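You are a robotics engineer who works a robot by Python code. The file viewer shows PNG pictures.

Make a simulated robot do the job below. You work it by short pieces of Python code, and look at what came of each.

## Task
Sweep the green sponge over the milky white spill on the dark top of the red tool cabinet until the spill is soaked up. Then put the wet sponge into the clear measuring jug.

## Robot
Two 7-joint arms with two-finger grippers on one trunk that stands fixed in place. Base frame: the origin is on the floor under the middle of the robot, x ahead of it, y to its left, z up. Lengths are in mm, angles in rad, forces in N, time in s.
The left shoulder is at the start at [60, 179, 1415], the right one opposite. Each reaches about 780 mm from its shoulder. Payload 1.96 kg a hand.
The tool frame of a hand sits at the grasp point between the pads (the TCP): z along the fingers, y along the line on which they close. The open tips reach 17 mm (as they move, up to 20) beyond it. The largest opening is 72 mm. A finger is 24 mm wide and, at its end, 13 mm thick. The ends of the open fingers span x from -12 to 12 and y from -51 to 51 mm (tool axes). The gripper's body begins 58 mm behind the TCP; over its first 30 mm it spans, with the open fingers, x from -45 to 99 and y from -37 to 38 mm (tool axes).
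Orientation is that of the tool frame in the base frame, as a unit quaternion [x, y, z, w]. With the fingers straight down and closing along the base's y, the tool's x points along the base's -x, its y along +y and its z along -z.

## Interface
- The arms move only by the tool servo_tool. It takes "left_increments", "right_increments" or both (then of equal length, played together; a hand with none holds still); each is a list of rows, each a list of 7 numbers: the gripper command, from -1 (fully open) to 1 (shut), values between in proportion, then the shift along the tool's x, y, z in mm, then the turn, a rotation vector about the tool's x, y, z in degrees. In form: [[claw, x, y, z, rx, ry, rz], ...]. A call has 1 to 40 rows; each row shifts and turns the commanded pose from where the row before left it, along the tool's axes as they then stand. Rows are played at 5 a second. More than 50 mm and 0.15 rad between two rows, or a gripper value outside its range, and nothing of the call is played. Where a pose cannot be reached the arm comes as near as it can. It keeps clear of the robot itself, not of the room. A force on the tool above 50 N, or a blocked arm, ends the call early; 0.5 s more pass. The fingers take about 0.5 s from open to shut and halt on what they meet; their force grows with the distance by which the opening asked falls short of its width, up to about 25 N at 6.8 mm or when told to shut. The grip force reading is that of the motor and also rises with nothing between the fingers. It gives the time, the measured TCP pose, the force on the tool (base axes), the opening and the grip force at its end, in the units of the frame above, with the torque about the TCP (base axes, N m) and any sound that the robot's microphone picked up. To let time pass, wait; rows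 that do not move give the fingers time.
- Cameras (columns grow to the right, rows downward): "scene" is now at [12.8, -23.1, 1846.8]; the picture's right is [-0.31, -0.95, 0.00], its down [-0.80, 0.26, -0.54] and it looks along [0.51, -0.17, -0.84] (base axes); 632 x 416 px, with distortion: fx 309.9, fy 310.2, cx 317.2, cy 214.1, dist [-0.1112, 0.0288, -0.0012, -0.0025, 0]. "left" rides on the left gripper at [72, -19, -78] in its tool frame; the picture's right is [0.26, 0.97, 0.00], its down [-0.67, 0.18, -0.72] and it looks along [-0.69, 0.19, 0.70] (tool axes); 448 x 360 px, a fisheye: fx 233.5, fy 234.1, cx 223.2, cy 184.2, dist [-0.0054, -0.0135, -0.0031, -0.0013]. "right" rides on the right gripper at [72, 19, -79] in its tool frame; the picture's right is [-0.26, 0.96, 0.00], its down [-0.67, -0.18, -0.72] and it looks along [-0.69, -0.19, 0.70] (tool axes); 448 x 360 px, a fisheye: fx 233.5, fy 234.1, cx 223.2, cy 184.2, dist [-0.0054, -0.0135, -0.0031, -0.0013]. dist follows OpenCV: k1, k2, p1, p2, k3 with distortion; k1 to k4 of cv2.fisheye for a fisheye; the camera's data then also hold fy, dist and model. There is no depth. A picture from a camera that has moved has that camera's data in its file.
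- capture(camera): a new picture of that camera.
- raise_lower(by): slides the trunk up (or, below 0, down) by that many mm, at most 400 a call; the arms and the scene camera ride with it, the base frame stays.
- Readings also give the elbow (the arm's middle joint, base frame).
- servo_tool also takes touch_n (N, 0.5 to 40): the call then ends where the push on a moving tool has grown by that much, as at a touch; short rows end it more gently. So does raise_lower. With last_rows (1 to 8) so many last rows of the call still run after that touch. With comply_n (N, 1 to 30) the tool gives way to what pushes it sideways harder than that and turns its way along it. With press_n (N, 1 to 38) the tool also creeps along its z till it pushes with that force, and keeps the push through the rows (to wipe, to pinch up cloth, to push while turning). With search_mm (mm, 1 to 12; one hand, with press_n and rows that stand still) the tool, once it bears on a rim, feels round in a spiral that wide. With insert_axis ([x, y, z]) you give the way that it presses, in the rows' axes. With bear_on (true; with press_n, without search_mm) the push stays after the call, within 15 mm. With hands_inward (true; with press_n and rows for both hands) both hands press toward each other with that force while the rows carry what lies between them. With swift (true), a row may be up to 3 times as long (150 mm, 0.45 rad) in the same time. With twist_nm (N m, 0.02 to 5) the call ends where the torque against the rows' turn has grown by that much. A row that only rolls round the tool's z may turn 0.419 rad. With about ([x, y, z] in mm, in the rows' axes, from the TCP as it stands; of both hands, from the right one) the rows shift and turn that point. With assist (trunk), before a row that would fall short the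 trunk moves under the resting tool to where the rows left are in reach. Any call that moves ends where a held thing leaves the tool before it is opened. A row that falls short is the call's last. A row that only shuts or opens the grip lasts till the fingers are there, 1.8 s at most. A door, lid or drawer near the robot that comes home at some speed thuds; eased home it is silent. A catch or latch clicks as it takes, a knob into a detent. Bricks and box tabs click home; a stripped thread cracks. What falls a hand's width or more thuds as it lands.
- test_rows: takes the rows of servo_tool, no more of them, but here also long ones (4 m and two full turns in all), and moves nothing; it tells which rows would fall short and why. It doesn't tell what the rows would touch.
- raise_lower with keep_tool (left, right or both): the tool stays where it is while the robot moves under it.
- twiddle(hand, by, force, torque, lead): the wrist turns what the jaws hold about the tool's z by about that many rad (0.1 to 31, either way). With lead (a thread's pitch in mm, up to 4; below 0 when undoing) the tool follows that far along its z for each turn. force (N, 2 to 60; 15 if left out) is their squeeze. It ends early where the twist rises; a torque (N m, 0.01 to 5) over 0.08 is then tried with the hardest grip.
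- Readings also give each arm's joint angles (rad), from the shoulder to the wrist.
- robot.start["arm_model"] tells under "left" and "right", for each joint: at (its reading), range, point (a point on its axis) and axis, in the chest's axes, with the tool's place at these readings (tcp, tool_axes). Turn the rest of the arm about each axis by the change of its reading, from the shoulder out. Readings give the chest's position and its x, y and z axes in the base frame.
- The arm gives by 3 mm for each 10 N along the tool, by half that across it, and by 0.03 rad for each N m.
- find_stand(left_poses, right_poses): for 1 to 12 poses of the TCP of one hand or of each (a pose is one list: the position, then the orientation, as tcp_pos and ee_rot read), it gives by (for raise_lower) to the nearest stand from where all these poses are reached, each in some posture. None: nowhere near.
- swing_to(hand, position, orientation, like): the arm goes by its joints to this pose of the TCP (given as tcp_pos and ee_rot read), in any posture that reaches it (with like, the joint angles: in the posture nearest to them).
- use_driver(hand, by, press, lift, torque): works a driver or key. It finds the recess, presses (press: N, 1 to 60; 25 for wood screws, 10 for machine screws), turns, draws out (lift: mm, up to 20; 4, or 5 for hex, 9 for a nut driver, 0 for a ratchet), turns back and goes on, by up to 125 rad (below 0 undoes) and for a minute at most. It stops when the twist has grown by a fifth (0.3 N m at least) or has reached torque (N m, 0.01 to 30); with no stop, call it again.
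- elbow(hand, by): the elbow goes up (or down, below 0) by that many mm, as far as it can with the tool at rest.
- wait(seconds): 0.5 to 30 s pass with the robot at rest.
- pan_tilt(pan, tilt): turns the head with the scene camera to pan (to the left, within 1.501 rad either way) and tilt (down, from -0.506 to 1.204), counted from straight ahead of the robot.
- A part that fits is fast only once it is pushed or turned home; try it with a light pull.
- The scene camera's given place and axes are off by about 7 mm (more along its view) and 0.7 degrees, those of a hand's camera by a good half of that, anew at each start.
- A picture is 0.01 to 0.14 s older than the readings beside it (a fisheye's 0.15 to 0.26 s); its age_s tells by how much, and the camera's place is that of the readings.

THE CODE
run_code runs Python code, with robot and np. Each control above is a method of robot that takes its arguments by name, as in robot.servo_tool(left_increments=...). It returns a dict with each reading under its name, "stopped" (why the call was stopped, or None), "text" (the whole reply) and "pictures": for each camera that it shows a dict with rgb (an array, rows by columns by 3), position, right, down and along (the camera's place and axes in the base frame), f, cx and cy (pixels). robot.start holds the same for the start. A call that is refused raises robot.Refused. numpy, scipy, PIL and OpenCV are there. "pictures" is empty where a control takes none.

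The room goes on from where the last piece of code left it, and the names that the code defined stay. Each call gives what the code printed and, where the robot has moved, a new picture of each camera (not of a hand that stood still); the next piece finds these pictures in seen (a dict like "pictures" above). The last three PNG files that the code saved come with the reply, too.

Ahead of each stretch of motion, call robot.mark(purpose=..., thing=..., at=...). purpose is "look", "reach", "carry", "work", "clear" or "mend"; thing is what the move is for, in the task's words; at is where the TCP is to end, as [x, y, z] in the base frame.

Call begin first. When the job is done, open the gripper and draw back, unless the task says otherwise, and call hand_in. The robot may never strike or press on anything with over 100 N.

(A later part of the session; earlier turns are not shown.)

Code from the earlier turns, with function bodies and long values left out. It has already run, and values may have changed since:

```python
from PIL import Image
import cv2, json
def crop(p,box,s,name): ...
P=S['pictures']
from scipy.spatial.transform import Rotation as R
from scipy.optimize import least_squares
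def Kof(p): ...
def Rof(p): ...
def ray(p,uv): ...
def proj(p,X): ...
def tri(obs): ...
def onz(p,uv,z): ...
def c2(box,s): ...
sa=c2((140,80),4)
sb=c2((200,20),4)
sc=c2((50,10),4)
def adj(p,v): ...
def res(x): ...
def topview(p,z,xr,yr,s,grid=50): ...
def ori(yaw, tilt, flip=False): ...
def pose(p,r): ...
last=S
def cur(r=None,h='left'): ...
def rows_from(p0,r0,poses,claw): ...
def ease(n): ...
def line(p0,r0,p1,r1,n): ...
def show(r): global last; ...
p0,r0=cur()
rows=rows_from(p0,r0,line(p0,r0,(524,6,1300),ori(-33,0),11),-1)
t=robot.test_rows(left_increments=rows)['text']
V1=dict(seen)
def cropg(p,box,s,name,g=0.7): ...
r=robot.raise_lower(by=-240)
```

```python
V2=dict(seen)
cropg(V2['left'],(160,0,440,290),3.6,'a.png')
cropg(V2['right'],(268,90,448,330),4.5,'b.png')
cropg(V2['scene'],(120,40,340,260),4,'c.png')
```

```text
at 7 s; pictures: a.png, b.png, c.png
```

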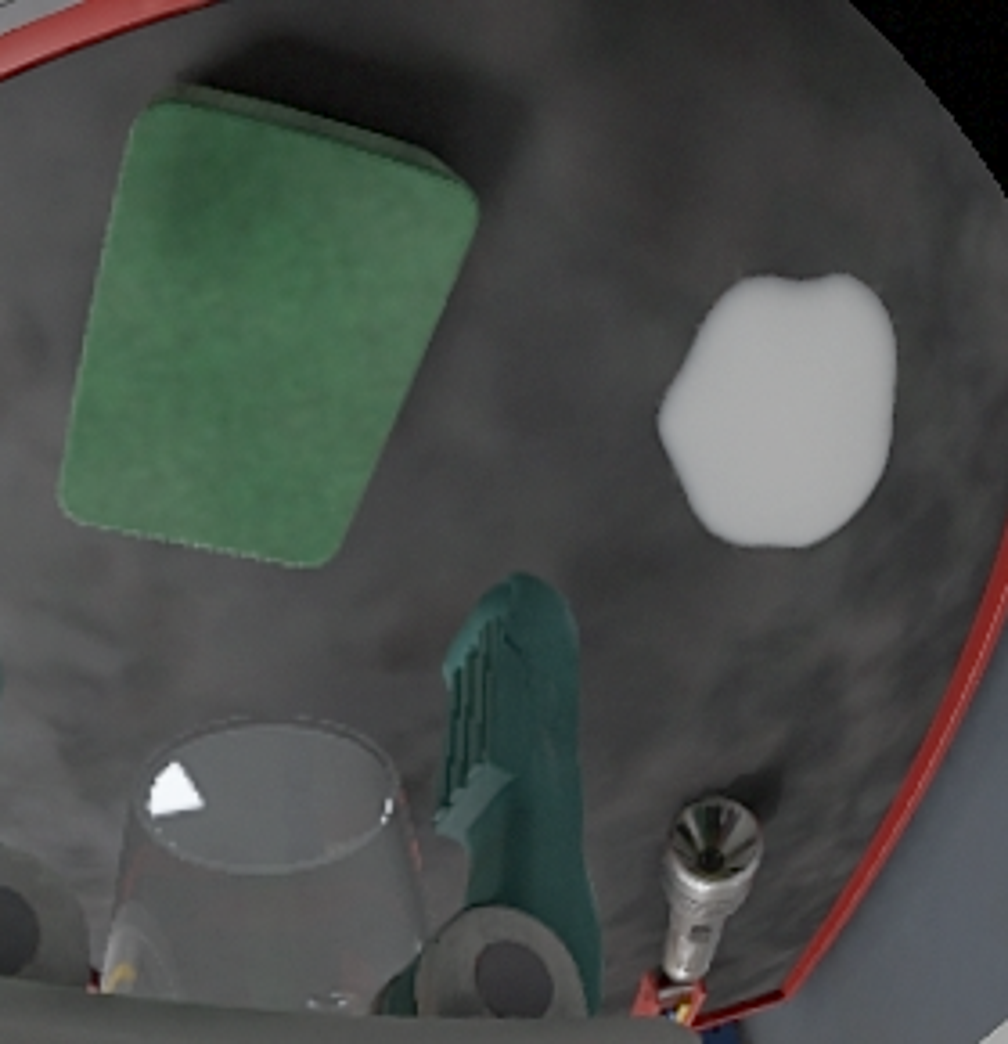

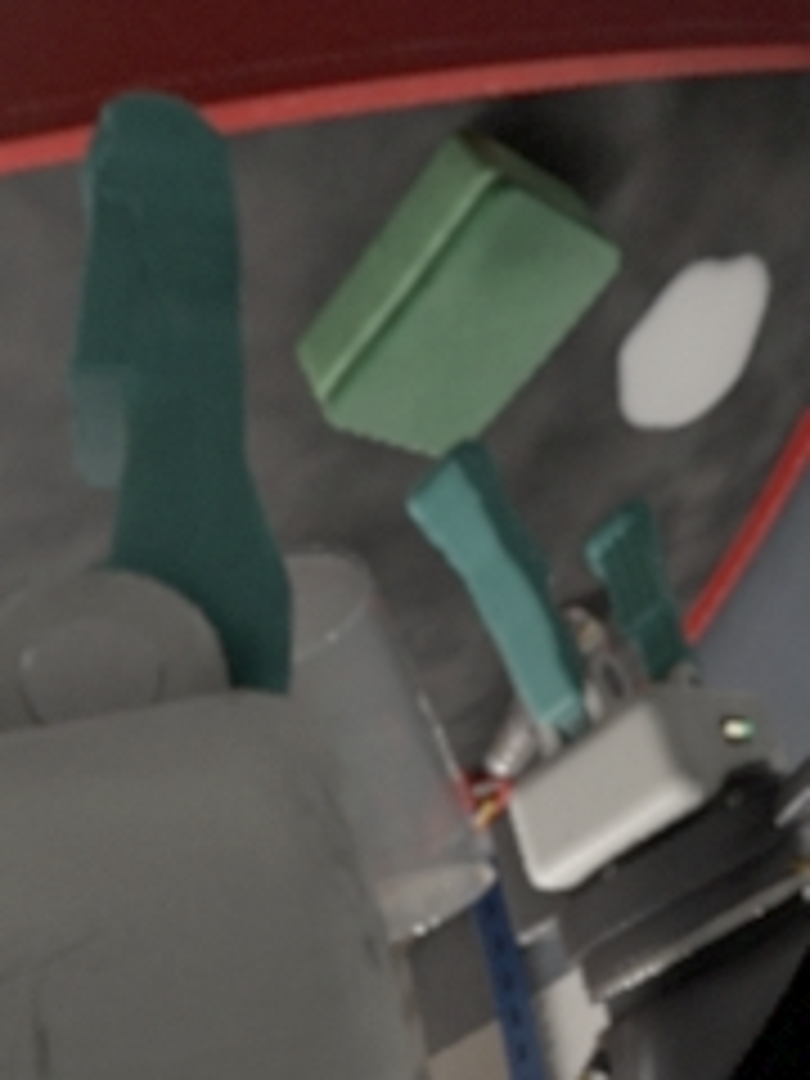

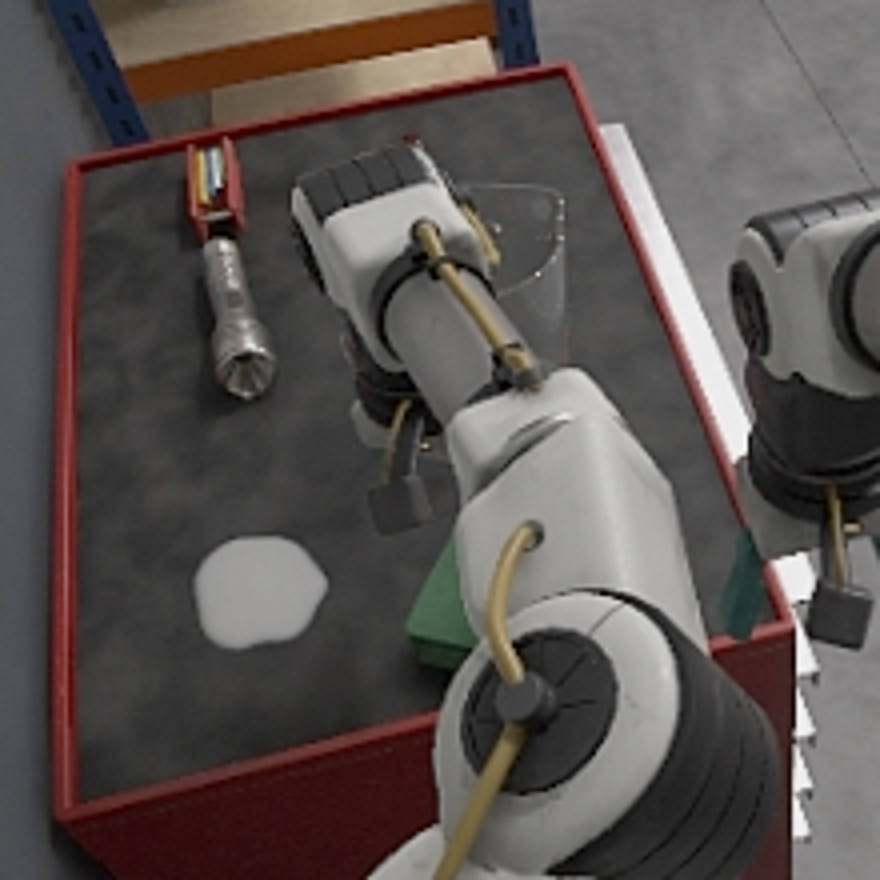

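```python
l1=c2((105,0),4);s1=c2((130,90),4);l2=c2((160,0),3.6);r2=c2((268,90),4.5);s2=c2((120,40),4)
views={'S0':P['scene'],'R0':P['right'],'L0':P['left'],'S1':V1['scene'],'L1':V1['left'],'S2':V2['scene'],'L2':V2['left'],'R2':V2['right']}
obs={'nr':[('S0',sa(706,640)),('R0',sb(108,192)),('L0',sc(105,95)),('L1',l1(44,168)),('S2',s2(789,623)),('L2',np.array([31.5,98]))],
'fr':[('S0',sa(520,114)),('L0',sc(163,730)),('L1',l1(490,957)),('S1',s1(557,74)),('S2',s2(568,68))],
'nl':[('R0',sb(838,124)),('L0',sc(731,171)),('S1',s1(178,758)),('S2',s2(64,814))],
'fl':[('R0',sb(698,790)),('L0',sc(555,803)),('L1',l1(1003,848)),('S1',s1(135,164)),('S2',s2(71,164)),('L2',l2(788,995))],
's0':[('L0',sc(318,135)),('L1',l1(430,47)),('L2',l2(148,105)),('R2',r2(503,187))],
's1':[('R0',sb(560,228)),('L0',sc(382,186)),('L1',l1(584,86)),('L2',l2(476,199)),('R2',r2(620,260))],
's2':[('R0',sb(484,362)),('L0',sc(303,282)),('L1',l1(521,276)),('L2',l2(325,564))],
's3':[('L0',sc(240,232)),('L1',l1(379,244)),('L2',l2(63,513)),('R2',r2(327,416))],
'tip':[('R0',sb(609,320)),('L0',sc(445,292)),('L1',l1(721,208)),('S1',s1(377,566)),('L2',l2(658,421)),('S2',s2(329,586))],
'notch':[('L1',l1(803,125)),('L2',l2(799,280)),('S2',s2(262,644)),('R2',r2(728,259))],
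'wr':[('S0',sa(452,276)),('L0',sc(241,594)),('L1',l1(555,767))],
'wr2':[('S0',sa(385,186)),('L1',l1(654,876))],
'so':[('R0',sb(641,570)),('L0',sc(452,526)),('L1',l1(846,555)),('L2',l2(716,840)),('S2',s2(247,375)),('S1',s1(299,378))],
}
circ={'rim':[('L1',l1(*q)) for q in[(360,690),(372,642),(410,603),(460,582),(510,578),(560,585),(605,606),(637,640),(650,685),(635,730),(595,765),(520,791)]]+
 [('L0',sc(*q)) for q in[(135,445),(166,439),(198,446),(232,470),(254,502),(259,535),(246,562),(226,574),(195,580),(160,570)]]+
 [('S0',sa(*q)) for q in[(375,340),(385,310),(410,289),(440,280),(385,366),(440,388),(480,380),(512,356)]]+
 [('S2',s2(*q)) for q in[(505,291),(535,274),(555,250),(480,185)]]+
 [('R2',r2(*q)) for q in[(420,931),(460,908),(493,877)]],
 'bot':[('L1',l1(*q)) for q in[(404,510),(420,465),(455,437),(495,430),(560,455),(587,500),(578,540),(550,568),(425,555)]]+
 [('L2',l2(*q)) for q in[(143,800),(190,742),(270,724),(350,738),(391,790),(370,835),(320,864),(260,873),(190,858)]]+
 [('L0',sc(*q)) for q in[(200,405),(215,370),(250,358),(290,372),(306,410),(292,448),(255,460),(215,440)]]}
names=list(obs);vn=list(views)
def adjc(p,v,w=np.zeros(6)):
    q=dict(p);M=R.from_rotvec(w[:3]).as_matrix()@Rof(p)@R.from_rotvec(v[:3]).as_matrix()
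    q['right'],q['down'],q['along']=M.T
    q['position']=p['position']+Rof(p)@v[3:6]+w[3:];return q
X0=np.array([tri([(views[c],uv) for c,uv in obs[n]])[0] for n in names])
nv=len(vn)
def unpack(x):
    m=dict(zip('SRL',x[:18].reshape(3,6)));w=dict(zip(vn,x[18:18+6*nv].reshape(-1,6)))
    k=18+6*nv
    return m,w,{v:adjc(views[v],m[v[0]],w[v]) for v in vn},x[k:k+6],dict(zip(names,x[k+6:].reshape(-1,3)))
def res(x):
    m,w,Cc,J,X=unpack(x);r=[]
    for n in names:
        for c,uv in obs[n]: r+=list((proj(Cc[c],X[n])[0]-uv)/0.6)
    for nm,z,rad in(('rim',J[2],J[3]),('bot',J[4],J[5])):
        for c,uv in circ[nm]:
            q=onz(Cc[c],uv,z)[0];a=np.arctan2(q[1]-J[1],q[0]-J[0])
            e=proj(Cc[c],[[J[0]+rad*np.cos(t),J[1]+rad*np.sin(t),z] for t in(a,a+0.01)])
            t=e[1]-e[0];t/=np.linalg.norm(t);d=uv-e[0];r.append((t[0]*d[1]-t[1]*d[0])/0.8)
    for c in m:
        s=(0.008,5) if c=='S' else (0.006,3)
        r+=list(m[c][:3]/s[0])+list(m[c][3:]/s[1])
    for v in w: r+=list(w[v][:3]/0.003)+list(w[v][3:]/1.0)
    for n in('fr','nl','fl'): r.append((X[n][2]-X['nr'][2])/1.)
    for n in('s1','s2','s3'): r.append((X[n][2]-X['s0'][2])/.5)
    r.append((X['tip'][2]-X['notch'][2])/.5)
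    return np.array(r)
o=least_squares(res,np.r_[np.zeros(18+6*nv),708,-40,1085,61,955,47,X0.ravel()],x_scale='jac',loss='soft_l1',max_nfev=40)
m,w,Cc,J,X=unpack(o.x)
print(o.cost,len(o.fun));print(m);print(w);print('jug',J)
for n in names: print(n,X[n].round(1))
```

```text
23.114689684307464 254
{'S': array([-0.008,  0.006, -0.002,  0.942,  2.386,  2.084]), 'R': array([-0.003,  0.001,  0.003,  3.43 ,  4.11 , -0.77 ]), 'L': array([-0.001,  0.002,  0.005, -1.105, -3.385, -0.515])}
{'S0': array([-0.001,  0.001,  0.   , -0.068, -0.046, -0.028]), 'R0': array([ 0.001, -0.001,  0.   ,  0.182,  0.141,  0.324]), 'L0': array([ 0.   ,  0.002, -0.001, -0.193, -0.23 , -0.004]), 'S1': array([-0.   , -0.   , -0.   ,  0.102, -0.051,  0.02 ]), 'L1': array([-0.001, -0.002,  0.   ,  0.075,  0.241,  0.118]), 'S2': array([ 0.001,  0.   , -0.   , -0.075,  0.072, -0.104]), 'L2': array([ 0.001, -0.   , -0.   , -0.034, -0.196, -0.261]), 'R2': array([-0.   , -0.   , -0.001,  0.011,  0.068, -0.057])}
jug [ 702.657  -35.227 1099.512   59.22   956.95    47.622]
nr [ 445.1 -167.3  962.4]
fr [1116.  -169.2  962.3]
nl [447.2 283.4 962.4]
fl [1121.2  283.9  962.4]
s0 [465.1  11.9 984.7]
s1 [498.4  63.5 984.8]
s2 [574.4  14.8 984.8]
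s3 [541.4 -37.2 984.7]
tip [577.2 111.5 953.1]
notch [541.5 158.4 953. ]
wr [900.5 -54.7 960.1]
wr2 [1061.   -13.5  949.9]
so [769.7 143.1 977.6]
at 7 s; pictures: none, as the robot has not moved
```

```python
def fixcam(p,c): return adjc(p,m[c])
def sponge_rect(p,z):
    im=topview(p,z,(440,620),(-80,100),4,grid=0).astype(int)
    msk=((im[...,1]-im[...,0])>18).astype(np.uint8)
    n,lab,st,ce=cv2.connectedComponentsWithStats(msk);k=lab[(620-520)*4,(100-13)*4]
    ii,jj=np.nonzero(lab==k);pts=np.c_[620-ii/4,100-jj/4].astype(np.float32)
    return cv2.minAreaRect(pts)
for v in('L1','L2'): print(v,sponge_rect(Cc[v],984.7),sponge_rect(views[v],984.7))
im=topview(Cc['L1'],953,(500,680),(80,240),4,grid=0)
cs,_=cv2.findContours((im[...,0]>150).astype(np.uint8),cv2.RETR_EXTERNAL,cv2.CHAIN_APPROX_NONE)
c=max(cs,key=len)[:,0];spill=np.c_[680-c[:,1]/4,240-c[:,0]/4]
print('spill',spill.mean(0),spill.min(0),spill.max(0))
for a in(0,-15,-25,-33,-45):
    u=np.array([np.cos(np.radians(a)),np.sin(np.radians(a))]);v=np.array([-u[1],u[0]])
    d=spill-spill.mean(0);print(a,(d@u).min(),(d@u).max(),(d@v).min(),(d@v).max())
print('handle low',tri([(Cc['L1'],l1(632,413)),(Cc['R0'],sb(532,467))]))
print('handle top',tri([(Cc['L1'],l1(688,535)),(Cc['R0'],sb(597,580))]))
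p0,r0=cur()
im=Image.fromarray((255*(V2['left']['rgb']/255.)**.7).astype(np.uint8)).crop((100,100,340,280)).resize((960,720),Image.BICUBIC)
im=np.array(im)
for cam,col in((Cc['L2'],(255,255,0)),(views['L2'],(255,0,0))):
  for sy in(-36,36):
    for x in(-12,12):
      for z in(17,0,-20):
        u,v=proj(cam,p0+r0.apply([x,sy,z]))[0];cv2.circle(im,(int((u+.5-100)*4),int((v+.5-100)*4)),3,col,-1)
Image.fromarray(im).save('a.png')
Image.fromarray(topview(Cc['L2'],984.7,(440,620),(-80,100),4,grid=20)).save('b.png')
```

```text
L1 ((519.5426025390625, 14.045356750488281), (66.2751235961914, 96.38772583007812), 56.76829147338867) ((520.992919921875, 12.602317810058594), (66.49846649169922, 97.07952117919922), 56.7251091003418)
L2 ((519.6672973632812, 13.420589447021484), (65.08972930908203, 95.73526763916016), 57.150909423828125) ((523.3080444335938, 12.863800048828125), (65.98602294921875, 97.30998992919922), 57.30801773071289)
spill [586.865 158.763] [541.5 113.5] [635.  197.5]
0 -45.36509073543459 48.13490926456541 -45.26313276026744 38.73686723973256
-15 -45.49483672800352 44.88517757415128 -46.09732558059139 42.89170312341724
-25 -45.83066437006469 44.35002679810565 -45.824204431652255 45.00446179923143
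-33 -45.52303218806512 43.75379791671972 -45.545814245441306 46.48769838227446
-45 -44.4430456950926 42.531088390852744 -47.2900453475204 48.16937011266352
handle low (array([652.6,  45.1, 986.5]), [array([-0.1,  0.2]), array([ 0.1, -0.1])])
handle top (array([ 663. ,   51.2, 1079.4]), [array([-0.2,  0.7]), array([ 0.2, -0.5])])
at 7 s; pictures: a.png, b.png
```

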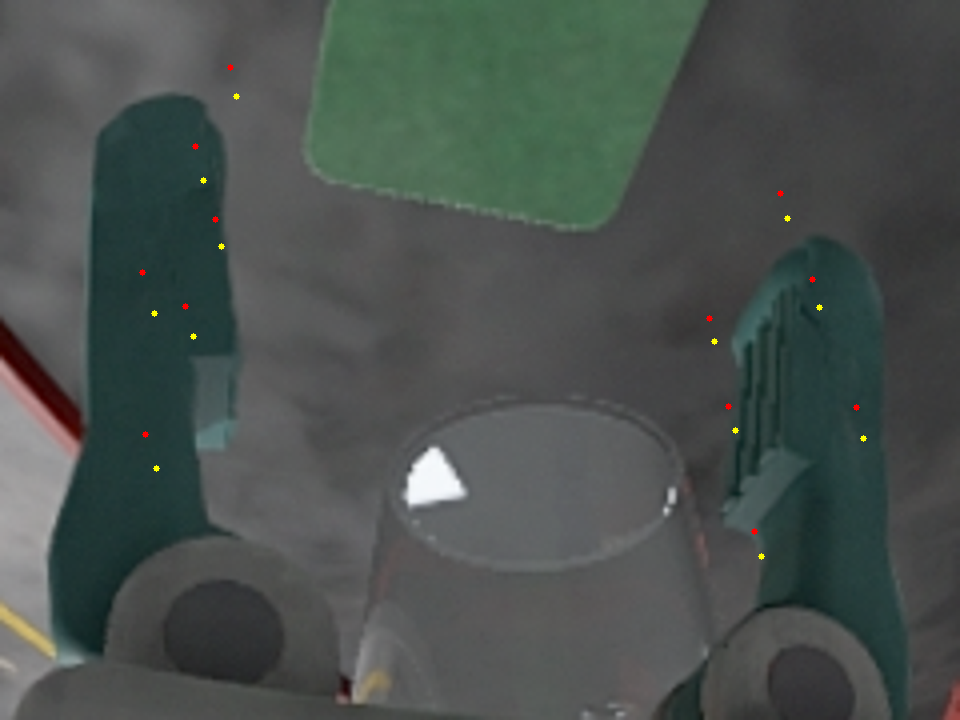

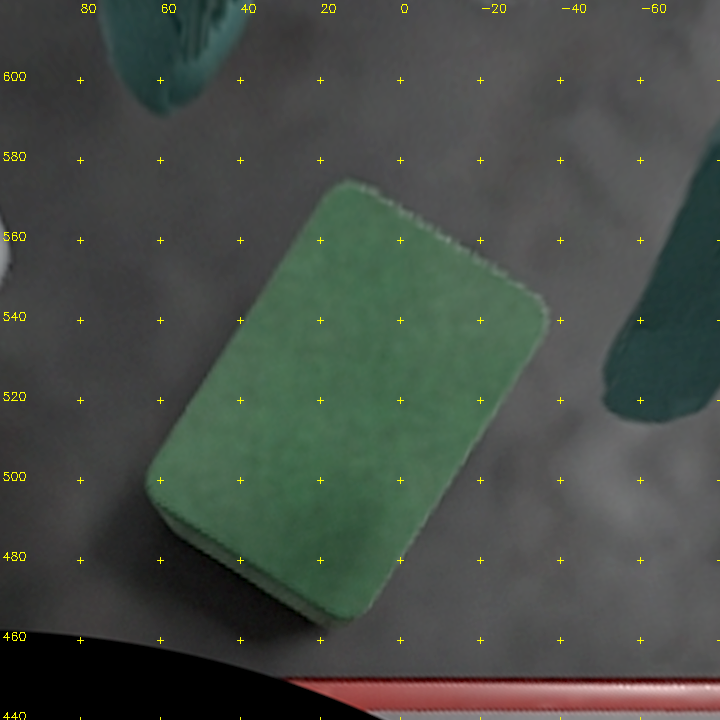

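```python
u=np.array([np.cos(np.radians(-33)),np.sin(np.radians(-33)),0]);v=np.array([-u[1],u[0],0])
SC=np.array([520.2,13.6,0]);OFF=21
G=SC+OFF*u+[0,0,979]
robot.mark(purpose='reach',thing='green sponge',at=G.round(1).tolist())
p0,r0=cur()
r=robot.servo_tool(left_increments=rows_from(p0,r0,line(p0,r0,G+[0,0,32],ori(-33,0),4),-1));show(r)
p0,r0=cur()
print('lateral error',(p0-G)@v)
ps=[(G+[0,0,h],ori(-33,0)) for h in(28,23.5,19,14.5,10,6,2.5,0)]
r=robot.servo_tool(left_increments=rows_from(p0,r0,ps,-1),touch_n=4);show(r)
print(G)
```

```text
stopped None
time 8.2
left_tcp_pos [538.1, 1.8, 1009.9]
left_ee_rot [0.284, 0.959, 0.002, 0.003]
left_wrist_force [-0.3, 0.8, 0.0]
left_torque [-0.01, 0.01, 0.02]
left_gripper_width 71.9
left_grasp_force 0.1
left_joint angles [-1.026, 1.3, -1.312, 1.292, -1.908, -1.401, 2.365]
left_elbow [224.8, -30.7, 1238.4]
chest position [2.4, -1.1, 1174.1]
lateral error -0.14727397498701492
stopped None
time 10.1
left_tcp_pos [538.5, 1.3, 982.4]
left_ee_rot [0.284, 0.959, -0.003, -0.001]
left_wrist_force [0.1, 0.1, 2.4]
left_torque [-0.04, 0.01, 0.02]
left_gripper_width 71.9
left_grasp_force 0.1
left_joint angles [-1.014, 1.34, -1.272, 1.295, -1.874, -1.358, 2.351]
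left_elbow [225.7, -29.4, 1226.2]
chest position [2.2, -1.2, 1174.1]
[537.812   2.163 979.   ]
at 10 s; pictures: scene, left
```

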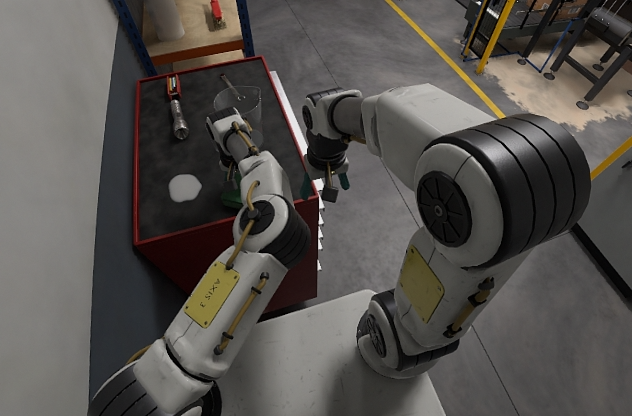

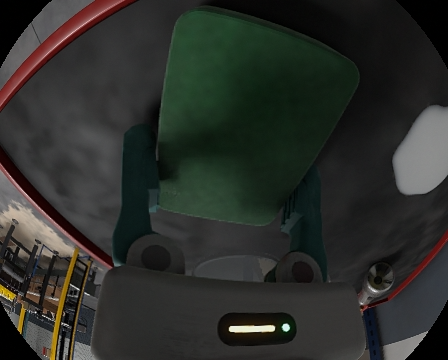

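```python
rr=robot.capture(camera='right');print(rr['text'])
V3=dict(seen);V3['right']=rr['pictures']['right']
cropg(V3['left'],(100,0,380,280),3.6,'a.png',0.55)
cropg(V3['right'],(298,90,448,270),6,'b.png')
Image.fromarray(topview(fixcam(V3['left'],'L'),984.7,(440,620),(-80,100),4,grid=20)).save('c.png')
```

```text
taken
at 10 s; pictures: a.png, b.png, c.png
```

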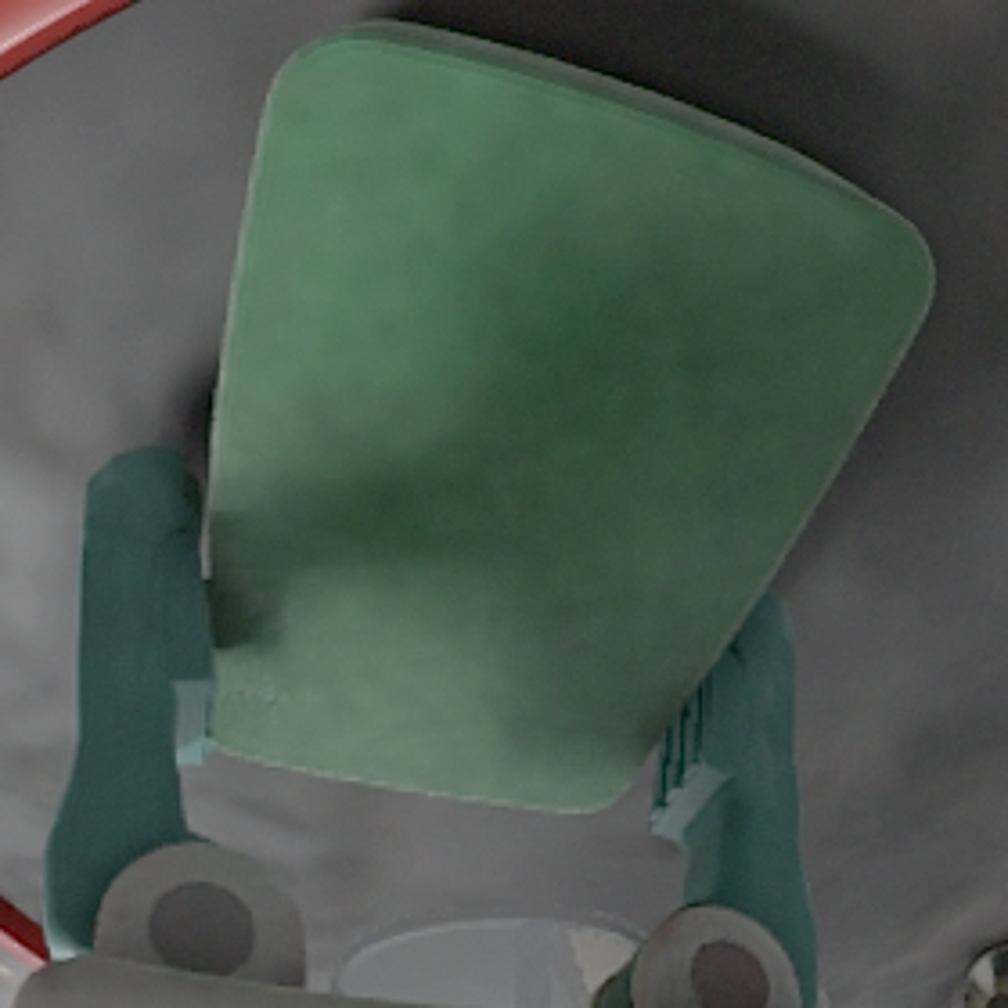

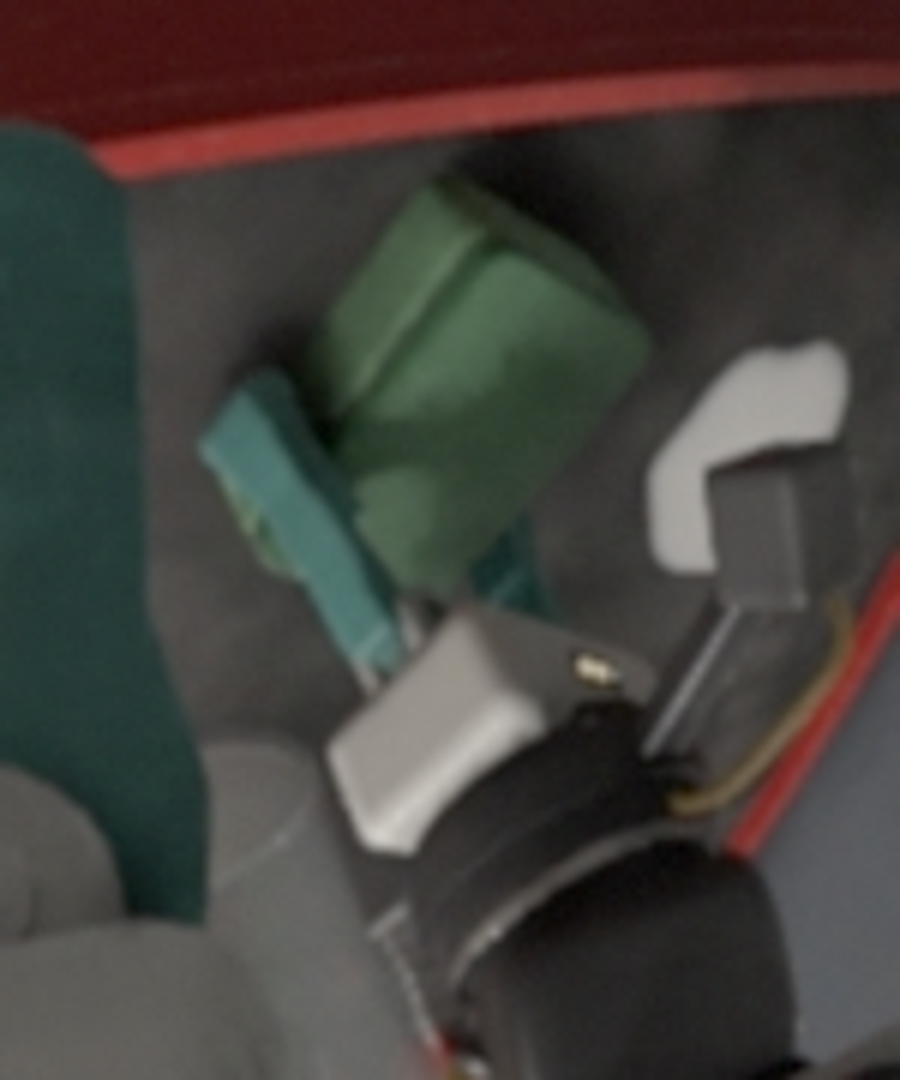

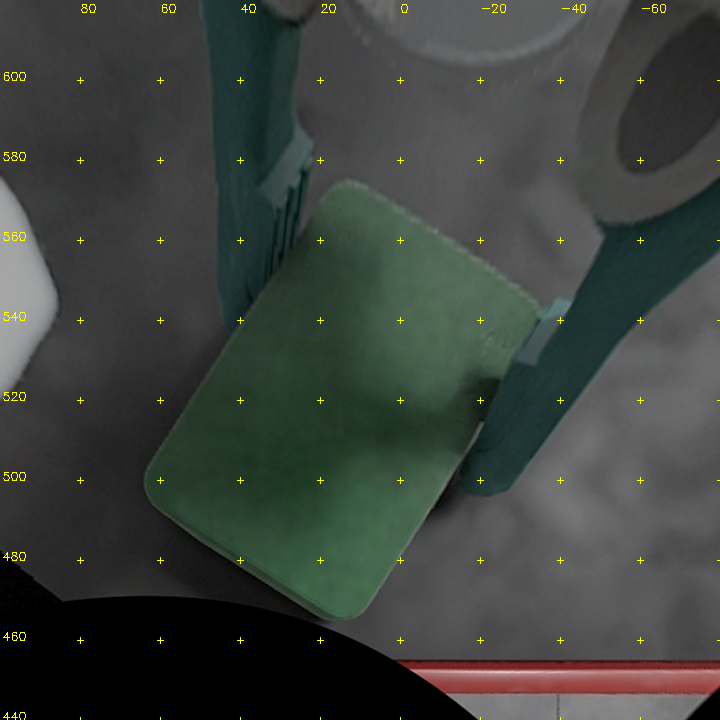

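```python
CL=1-2*56/72
r=robot.servo_tool(left_increments=[[-1,0,0,2,0,0,0],[CL,0,0,0,0,0,0],[CL,0,0,0,0,0,0],[CL,0,0,0,0,0,0]]);show(r);print(r['text'])
```

```text
stopped None
time 11.6
left_tcp_pos [539.9, 2.7, 979.9]
left_ee_rot [0.283, 0.959, -0.002, -0.002]
left_wrist_force [-0.1, -0.2, 3.5]
left_torque [0.02, -0.01, 0.01]
left_gripper_width 53.9
left_grasp_force 3.6
left_joint angles [-1.004, 1.347, -1.271, 1.279, -1.874, -1.361, 2.36]
left_elbow [228.7, -27.8, 1223.8]
chest position [1.9, -1.2, 1174.1]
time: 11.6
left_tcp_pos: [539.9, 2.7, 979.9]
left_ee_rot: [0.283, 0.959, -0.002, -0.002]
left_wrist_force: [-0.1, -0.2, 3.5]
left_mean force: [-0.49, -0.48, 3.56]
left_torque: [0.02, -0.01, 0.01]
left_gripper_width: 53.9
left_grasp_force: 3.6
left_joint angles: [-1.004, 1.347, -1.271, 1.279, -1.874, -1.361, 2.36]
left_elbow: [228.7, -27.8, 1223.8]
right_tcp_pos: [370.7, -157.4, 1106.1]
right_ee_rot: [0.0, 1.0, 0.001, 0.001]
right_wrist_force: [0.4, -0.5, -0.6]
right_mean force: [0.1, -0.23, -0.14]
right_torque: [0.03, 0.03, -0.01]
right_gripper_width: 71.9
right_grasp_force: 0.1
right_joint angles: [0.024, -0.01, 0.093, 2.187, 0.002, 0.962, 0.068]
right_elbow: [92.9, -175.6, 1442.2]
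left joints allow a turn about the tool's z of: [5.76, -0.524]
trunk travel left (down, up): [-720.0, 270.0]
chest position: [1.9, -1.2, 1174.1]
chest axes: [[1.0, 0.0, -0.0014], [0.0, 1.0, 0.0008], [0.0014, -0.0008, 1.0]]
head pan, tilt: [-0.312, 1.002]
at 12 s; pictures: scene, left
```

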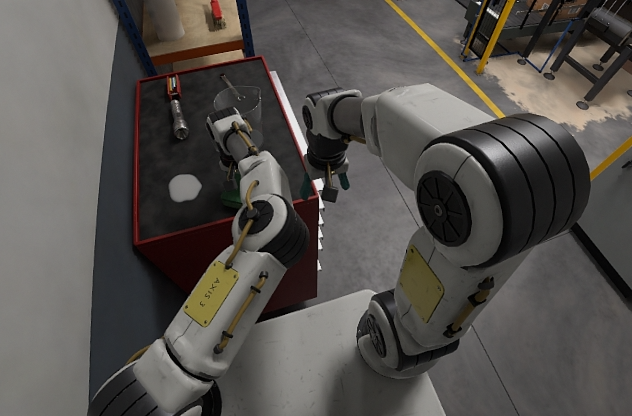

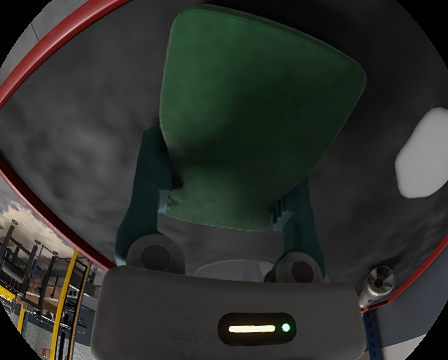

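```python
CL=1-2*43/72
r=robot.servo_tool(left_increments=[[CL,0,0,0,0,0,0],[CL,0,0,0,0,0,0]]);show(r);print(r.get('left_mean force'))
V4={'left':robot.capture(camera='left')['pictures']['left'],'right':robot.capture(camera='right')['pictures']['right']}
cropg(V4['left'],(100,0,380,280),3.6,'a.png',0.55)
cropg(V4['right'],(298,90,448,270),6,'b.png')
```

```text
stopped None
time 12.8
left_tcp_pos [538.1, 3.5, 980.4]
left_ee_rot [0.282, 0.959, -0.003, -0.002]
left_wrist_force [0.7, 1.7, 2.3]
left_torque [0.08, -0.02, -0.02]
left_gripper_width 43.9
left_grasp_force 5.7
left_joint angles [-1.005, 1.346, -1.271, 1.283, -1.874, -1.361, 2.358]
left_elbow [233.0, -27.7, 1225.6]
chest position [2.1, -0.8, 1174.1]
[0.53, 0.68, 3.23]
at 13 s; pictures: scene, left, a.png, b.png
```

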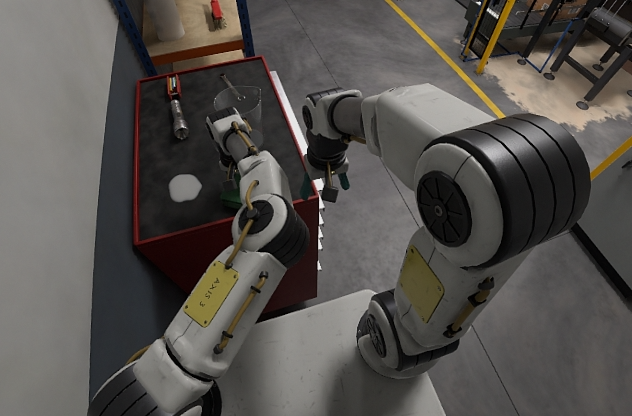

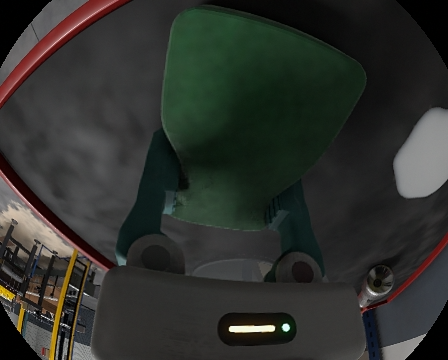

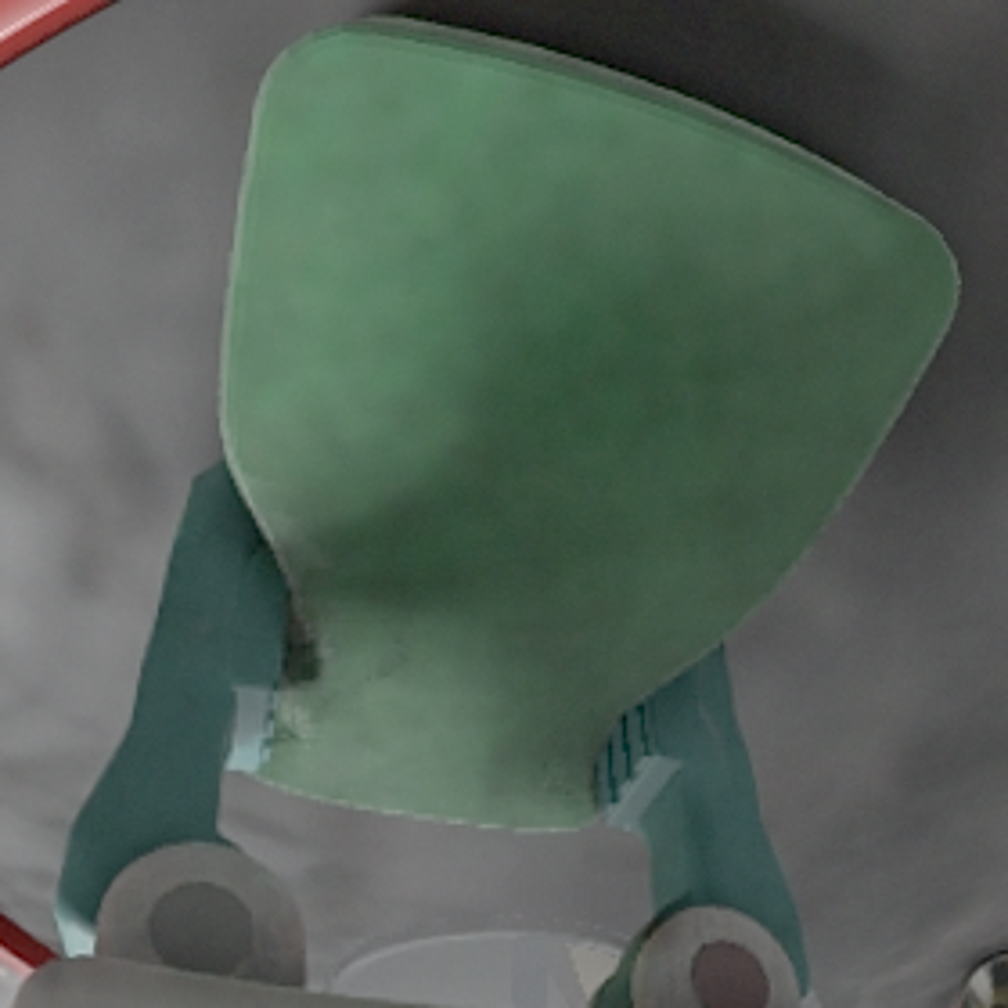

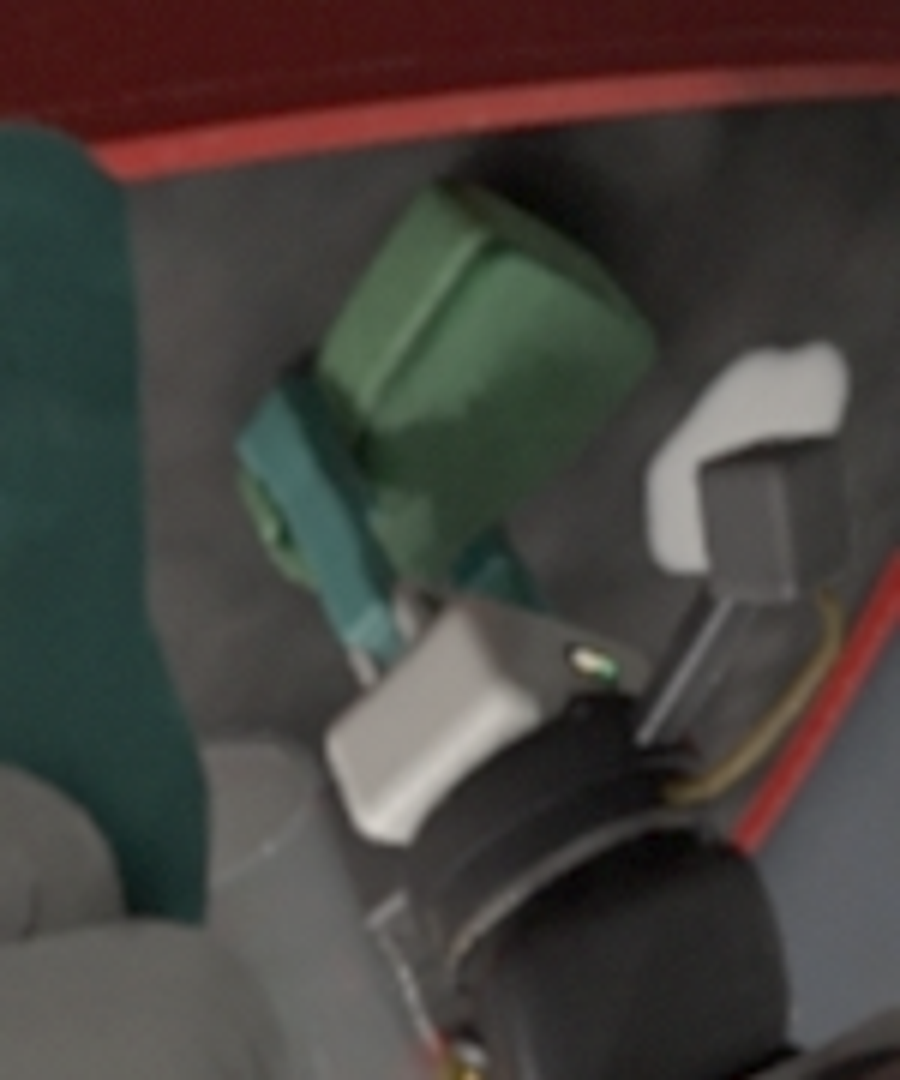

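```python
SP=np.array([587,158.5,0]);RW=ori(-33,0)
def tcp_at(s,a,z): return SP+s*v+(a+OFF)*u+[0,0,z]
p0,r0=cur()
T=tcp_at(-78,0,985)
n=6;e=ease(n)
ps=[(p0+(T-p0)*e[i]**1.3+[0,0,13*np.sin(np.pi*(i+1)/n)],RW) for i in range(n)]
print(robot.test_rows(left_increments=rows_from(p0,r0,ps+[(tcp_at(45,0,978),RW),(tcp_at(40,15,978),RW),(tcp_at(-50,15,978),RW)],CL))['text'])
robot.mark(purpose='carry',thing='green sponge',at=T.round(1).tolist())
r=robot.servo_tool(left_increments=rows_from(p0,r0,ps,CL));show(r);print(T)
V5={'left':robot.capture(camera='left')['pictures']['left'],'right':robot.capture(camera='right')['pictures']['right']}
cropg(V5['left'],(100,0,448,280),3,'a.png',0.55)
cropg(V5['right'],(298,90,448,270),6,'b.png')
```

```text
every row is in reach
stopped None
time 15.0
left_tcp_pos [561.9, 79.4, 982.1]
left_ee_rot [0.285, 0.958, 0.001, 0.0]
left_wrist_force [0.2, 0.6, 0.4]
left_torque [-0.01, 0.0, -0.02]
left_gripper_width 44.4
left_grasp_force 4.5
left_joint angles [-0.85, 1.344, -1.274, 1.279, -1.88, -1.358, 2.199]
left_elbow [261.4, 1.0, 1226.2]
chest position [2.5, -0.8, 1174.1]
[562.13   81.646 985.   ]
at 15 s; pictures: scene, left, a.png, b.png
```

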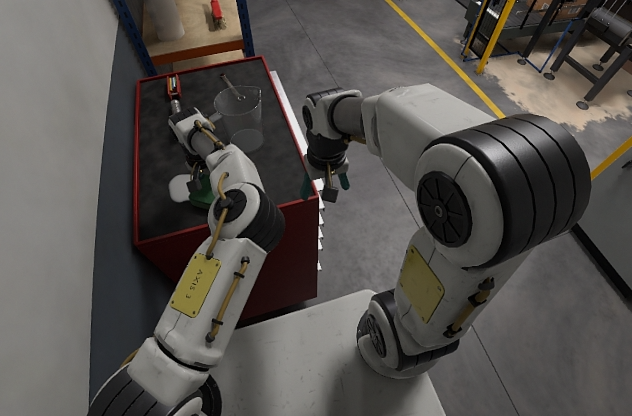

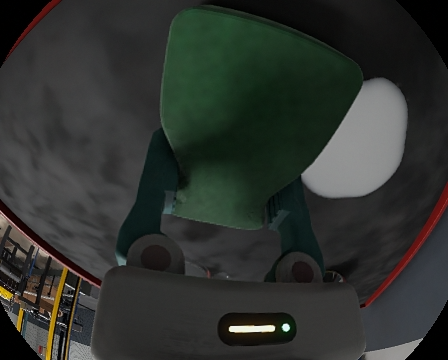

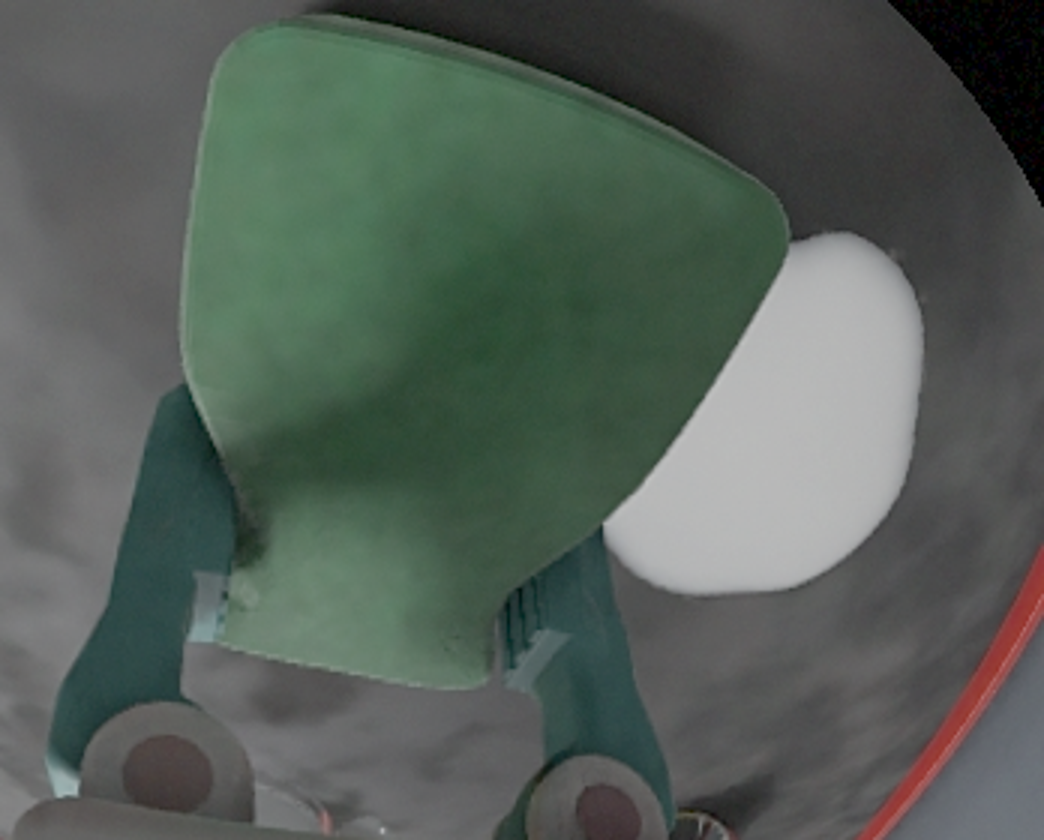

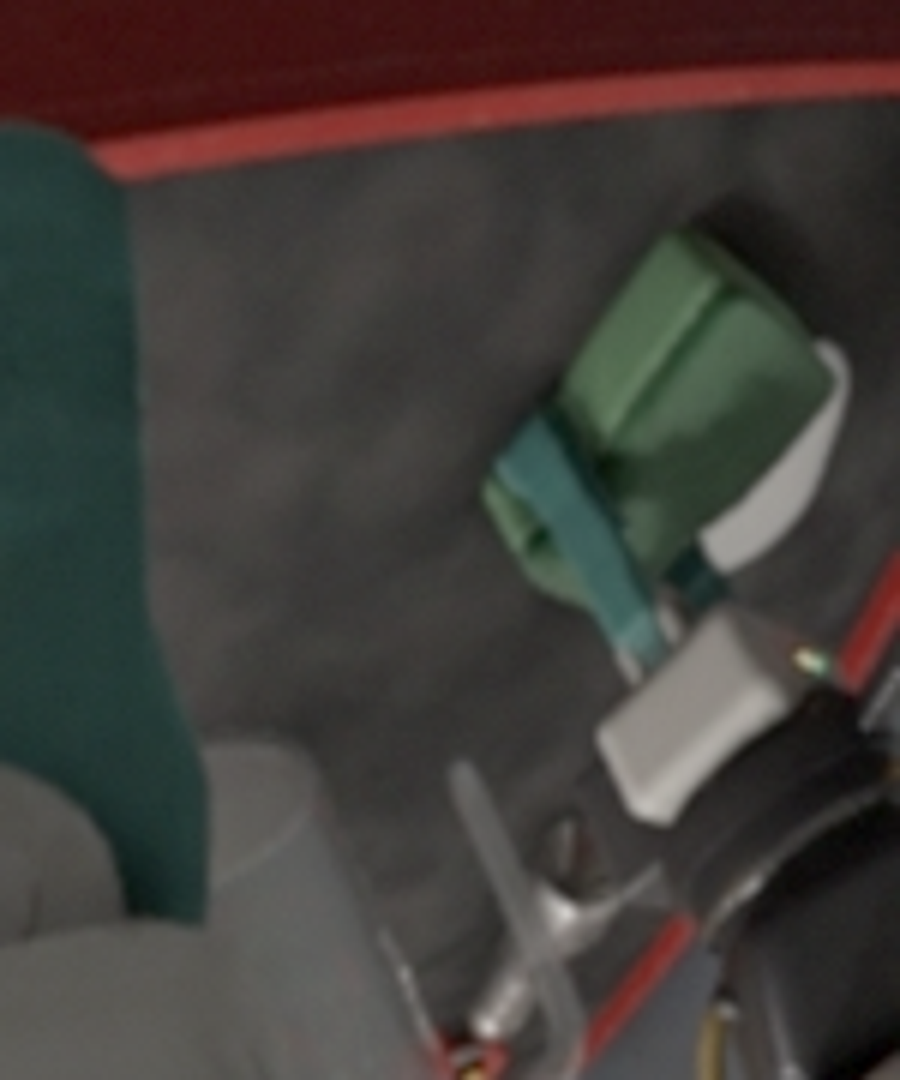

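```python
p0,r0=cur()
T=tcp_at(48,-2,p0[2])
ps=[(p0,RW)]+line(p0,RW,T,RW,24)
robot.mark(purpose='work',thing='milky white spill',at=tcp_at(48,-2,979).round(1).tolist())
r=robot.servo_tool(left_increments=rows_from(p0,r0,ps,CL),press_n=3);show(r);print(T)
def looks():
    V={c:robot.capture(camera=c)['pictures'][c] for c in('left','right','scene')}
    cropg(V['left'],(0,0,448,280),2.5,'a.png',0.6)
    cropg(V['right'],(328,100,448,250),7,'b.png')
    cropg(V['scene'],(120,80,300,260),5,'c.png')
    return V
V6=looks()
```

```text
stopped None
time 20.4
left_tcp_pos [629.8, 187.4, 978.8]
left_ee_rot [0.285, 0.958, 0.0, -0.001]
left_wrist_force [-0.3, -2.5, 2.6]
left_torque [-0.01, -0.05, -0.03]
left_gripper_width 43.9
left_grasp_force 4.1
left_joint angles [-0.367, 1.452, -1.258, 0.752, -1.881, -1.449, 2.213]
left_elbow [323.6, 113.0, 1197.0]
chest position [2.2, -0.9, 1174.1]
[629.077 188.408 982.1  ]
at 20 s; pictures: scene, left, a.png, b.png, c.png
```

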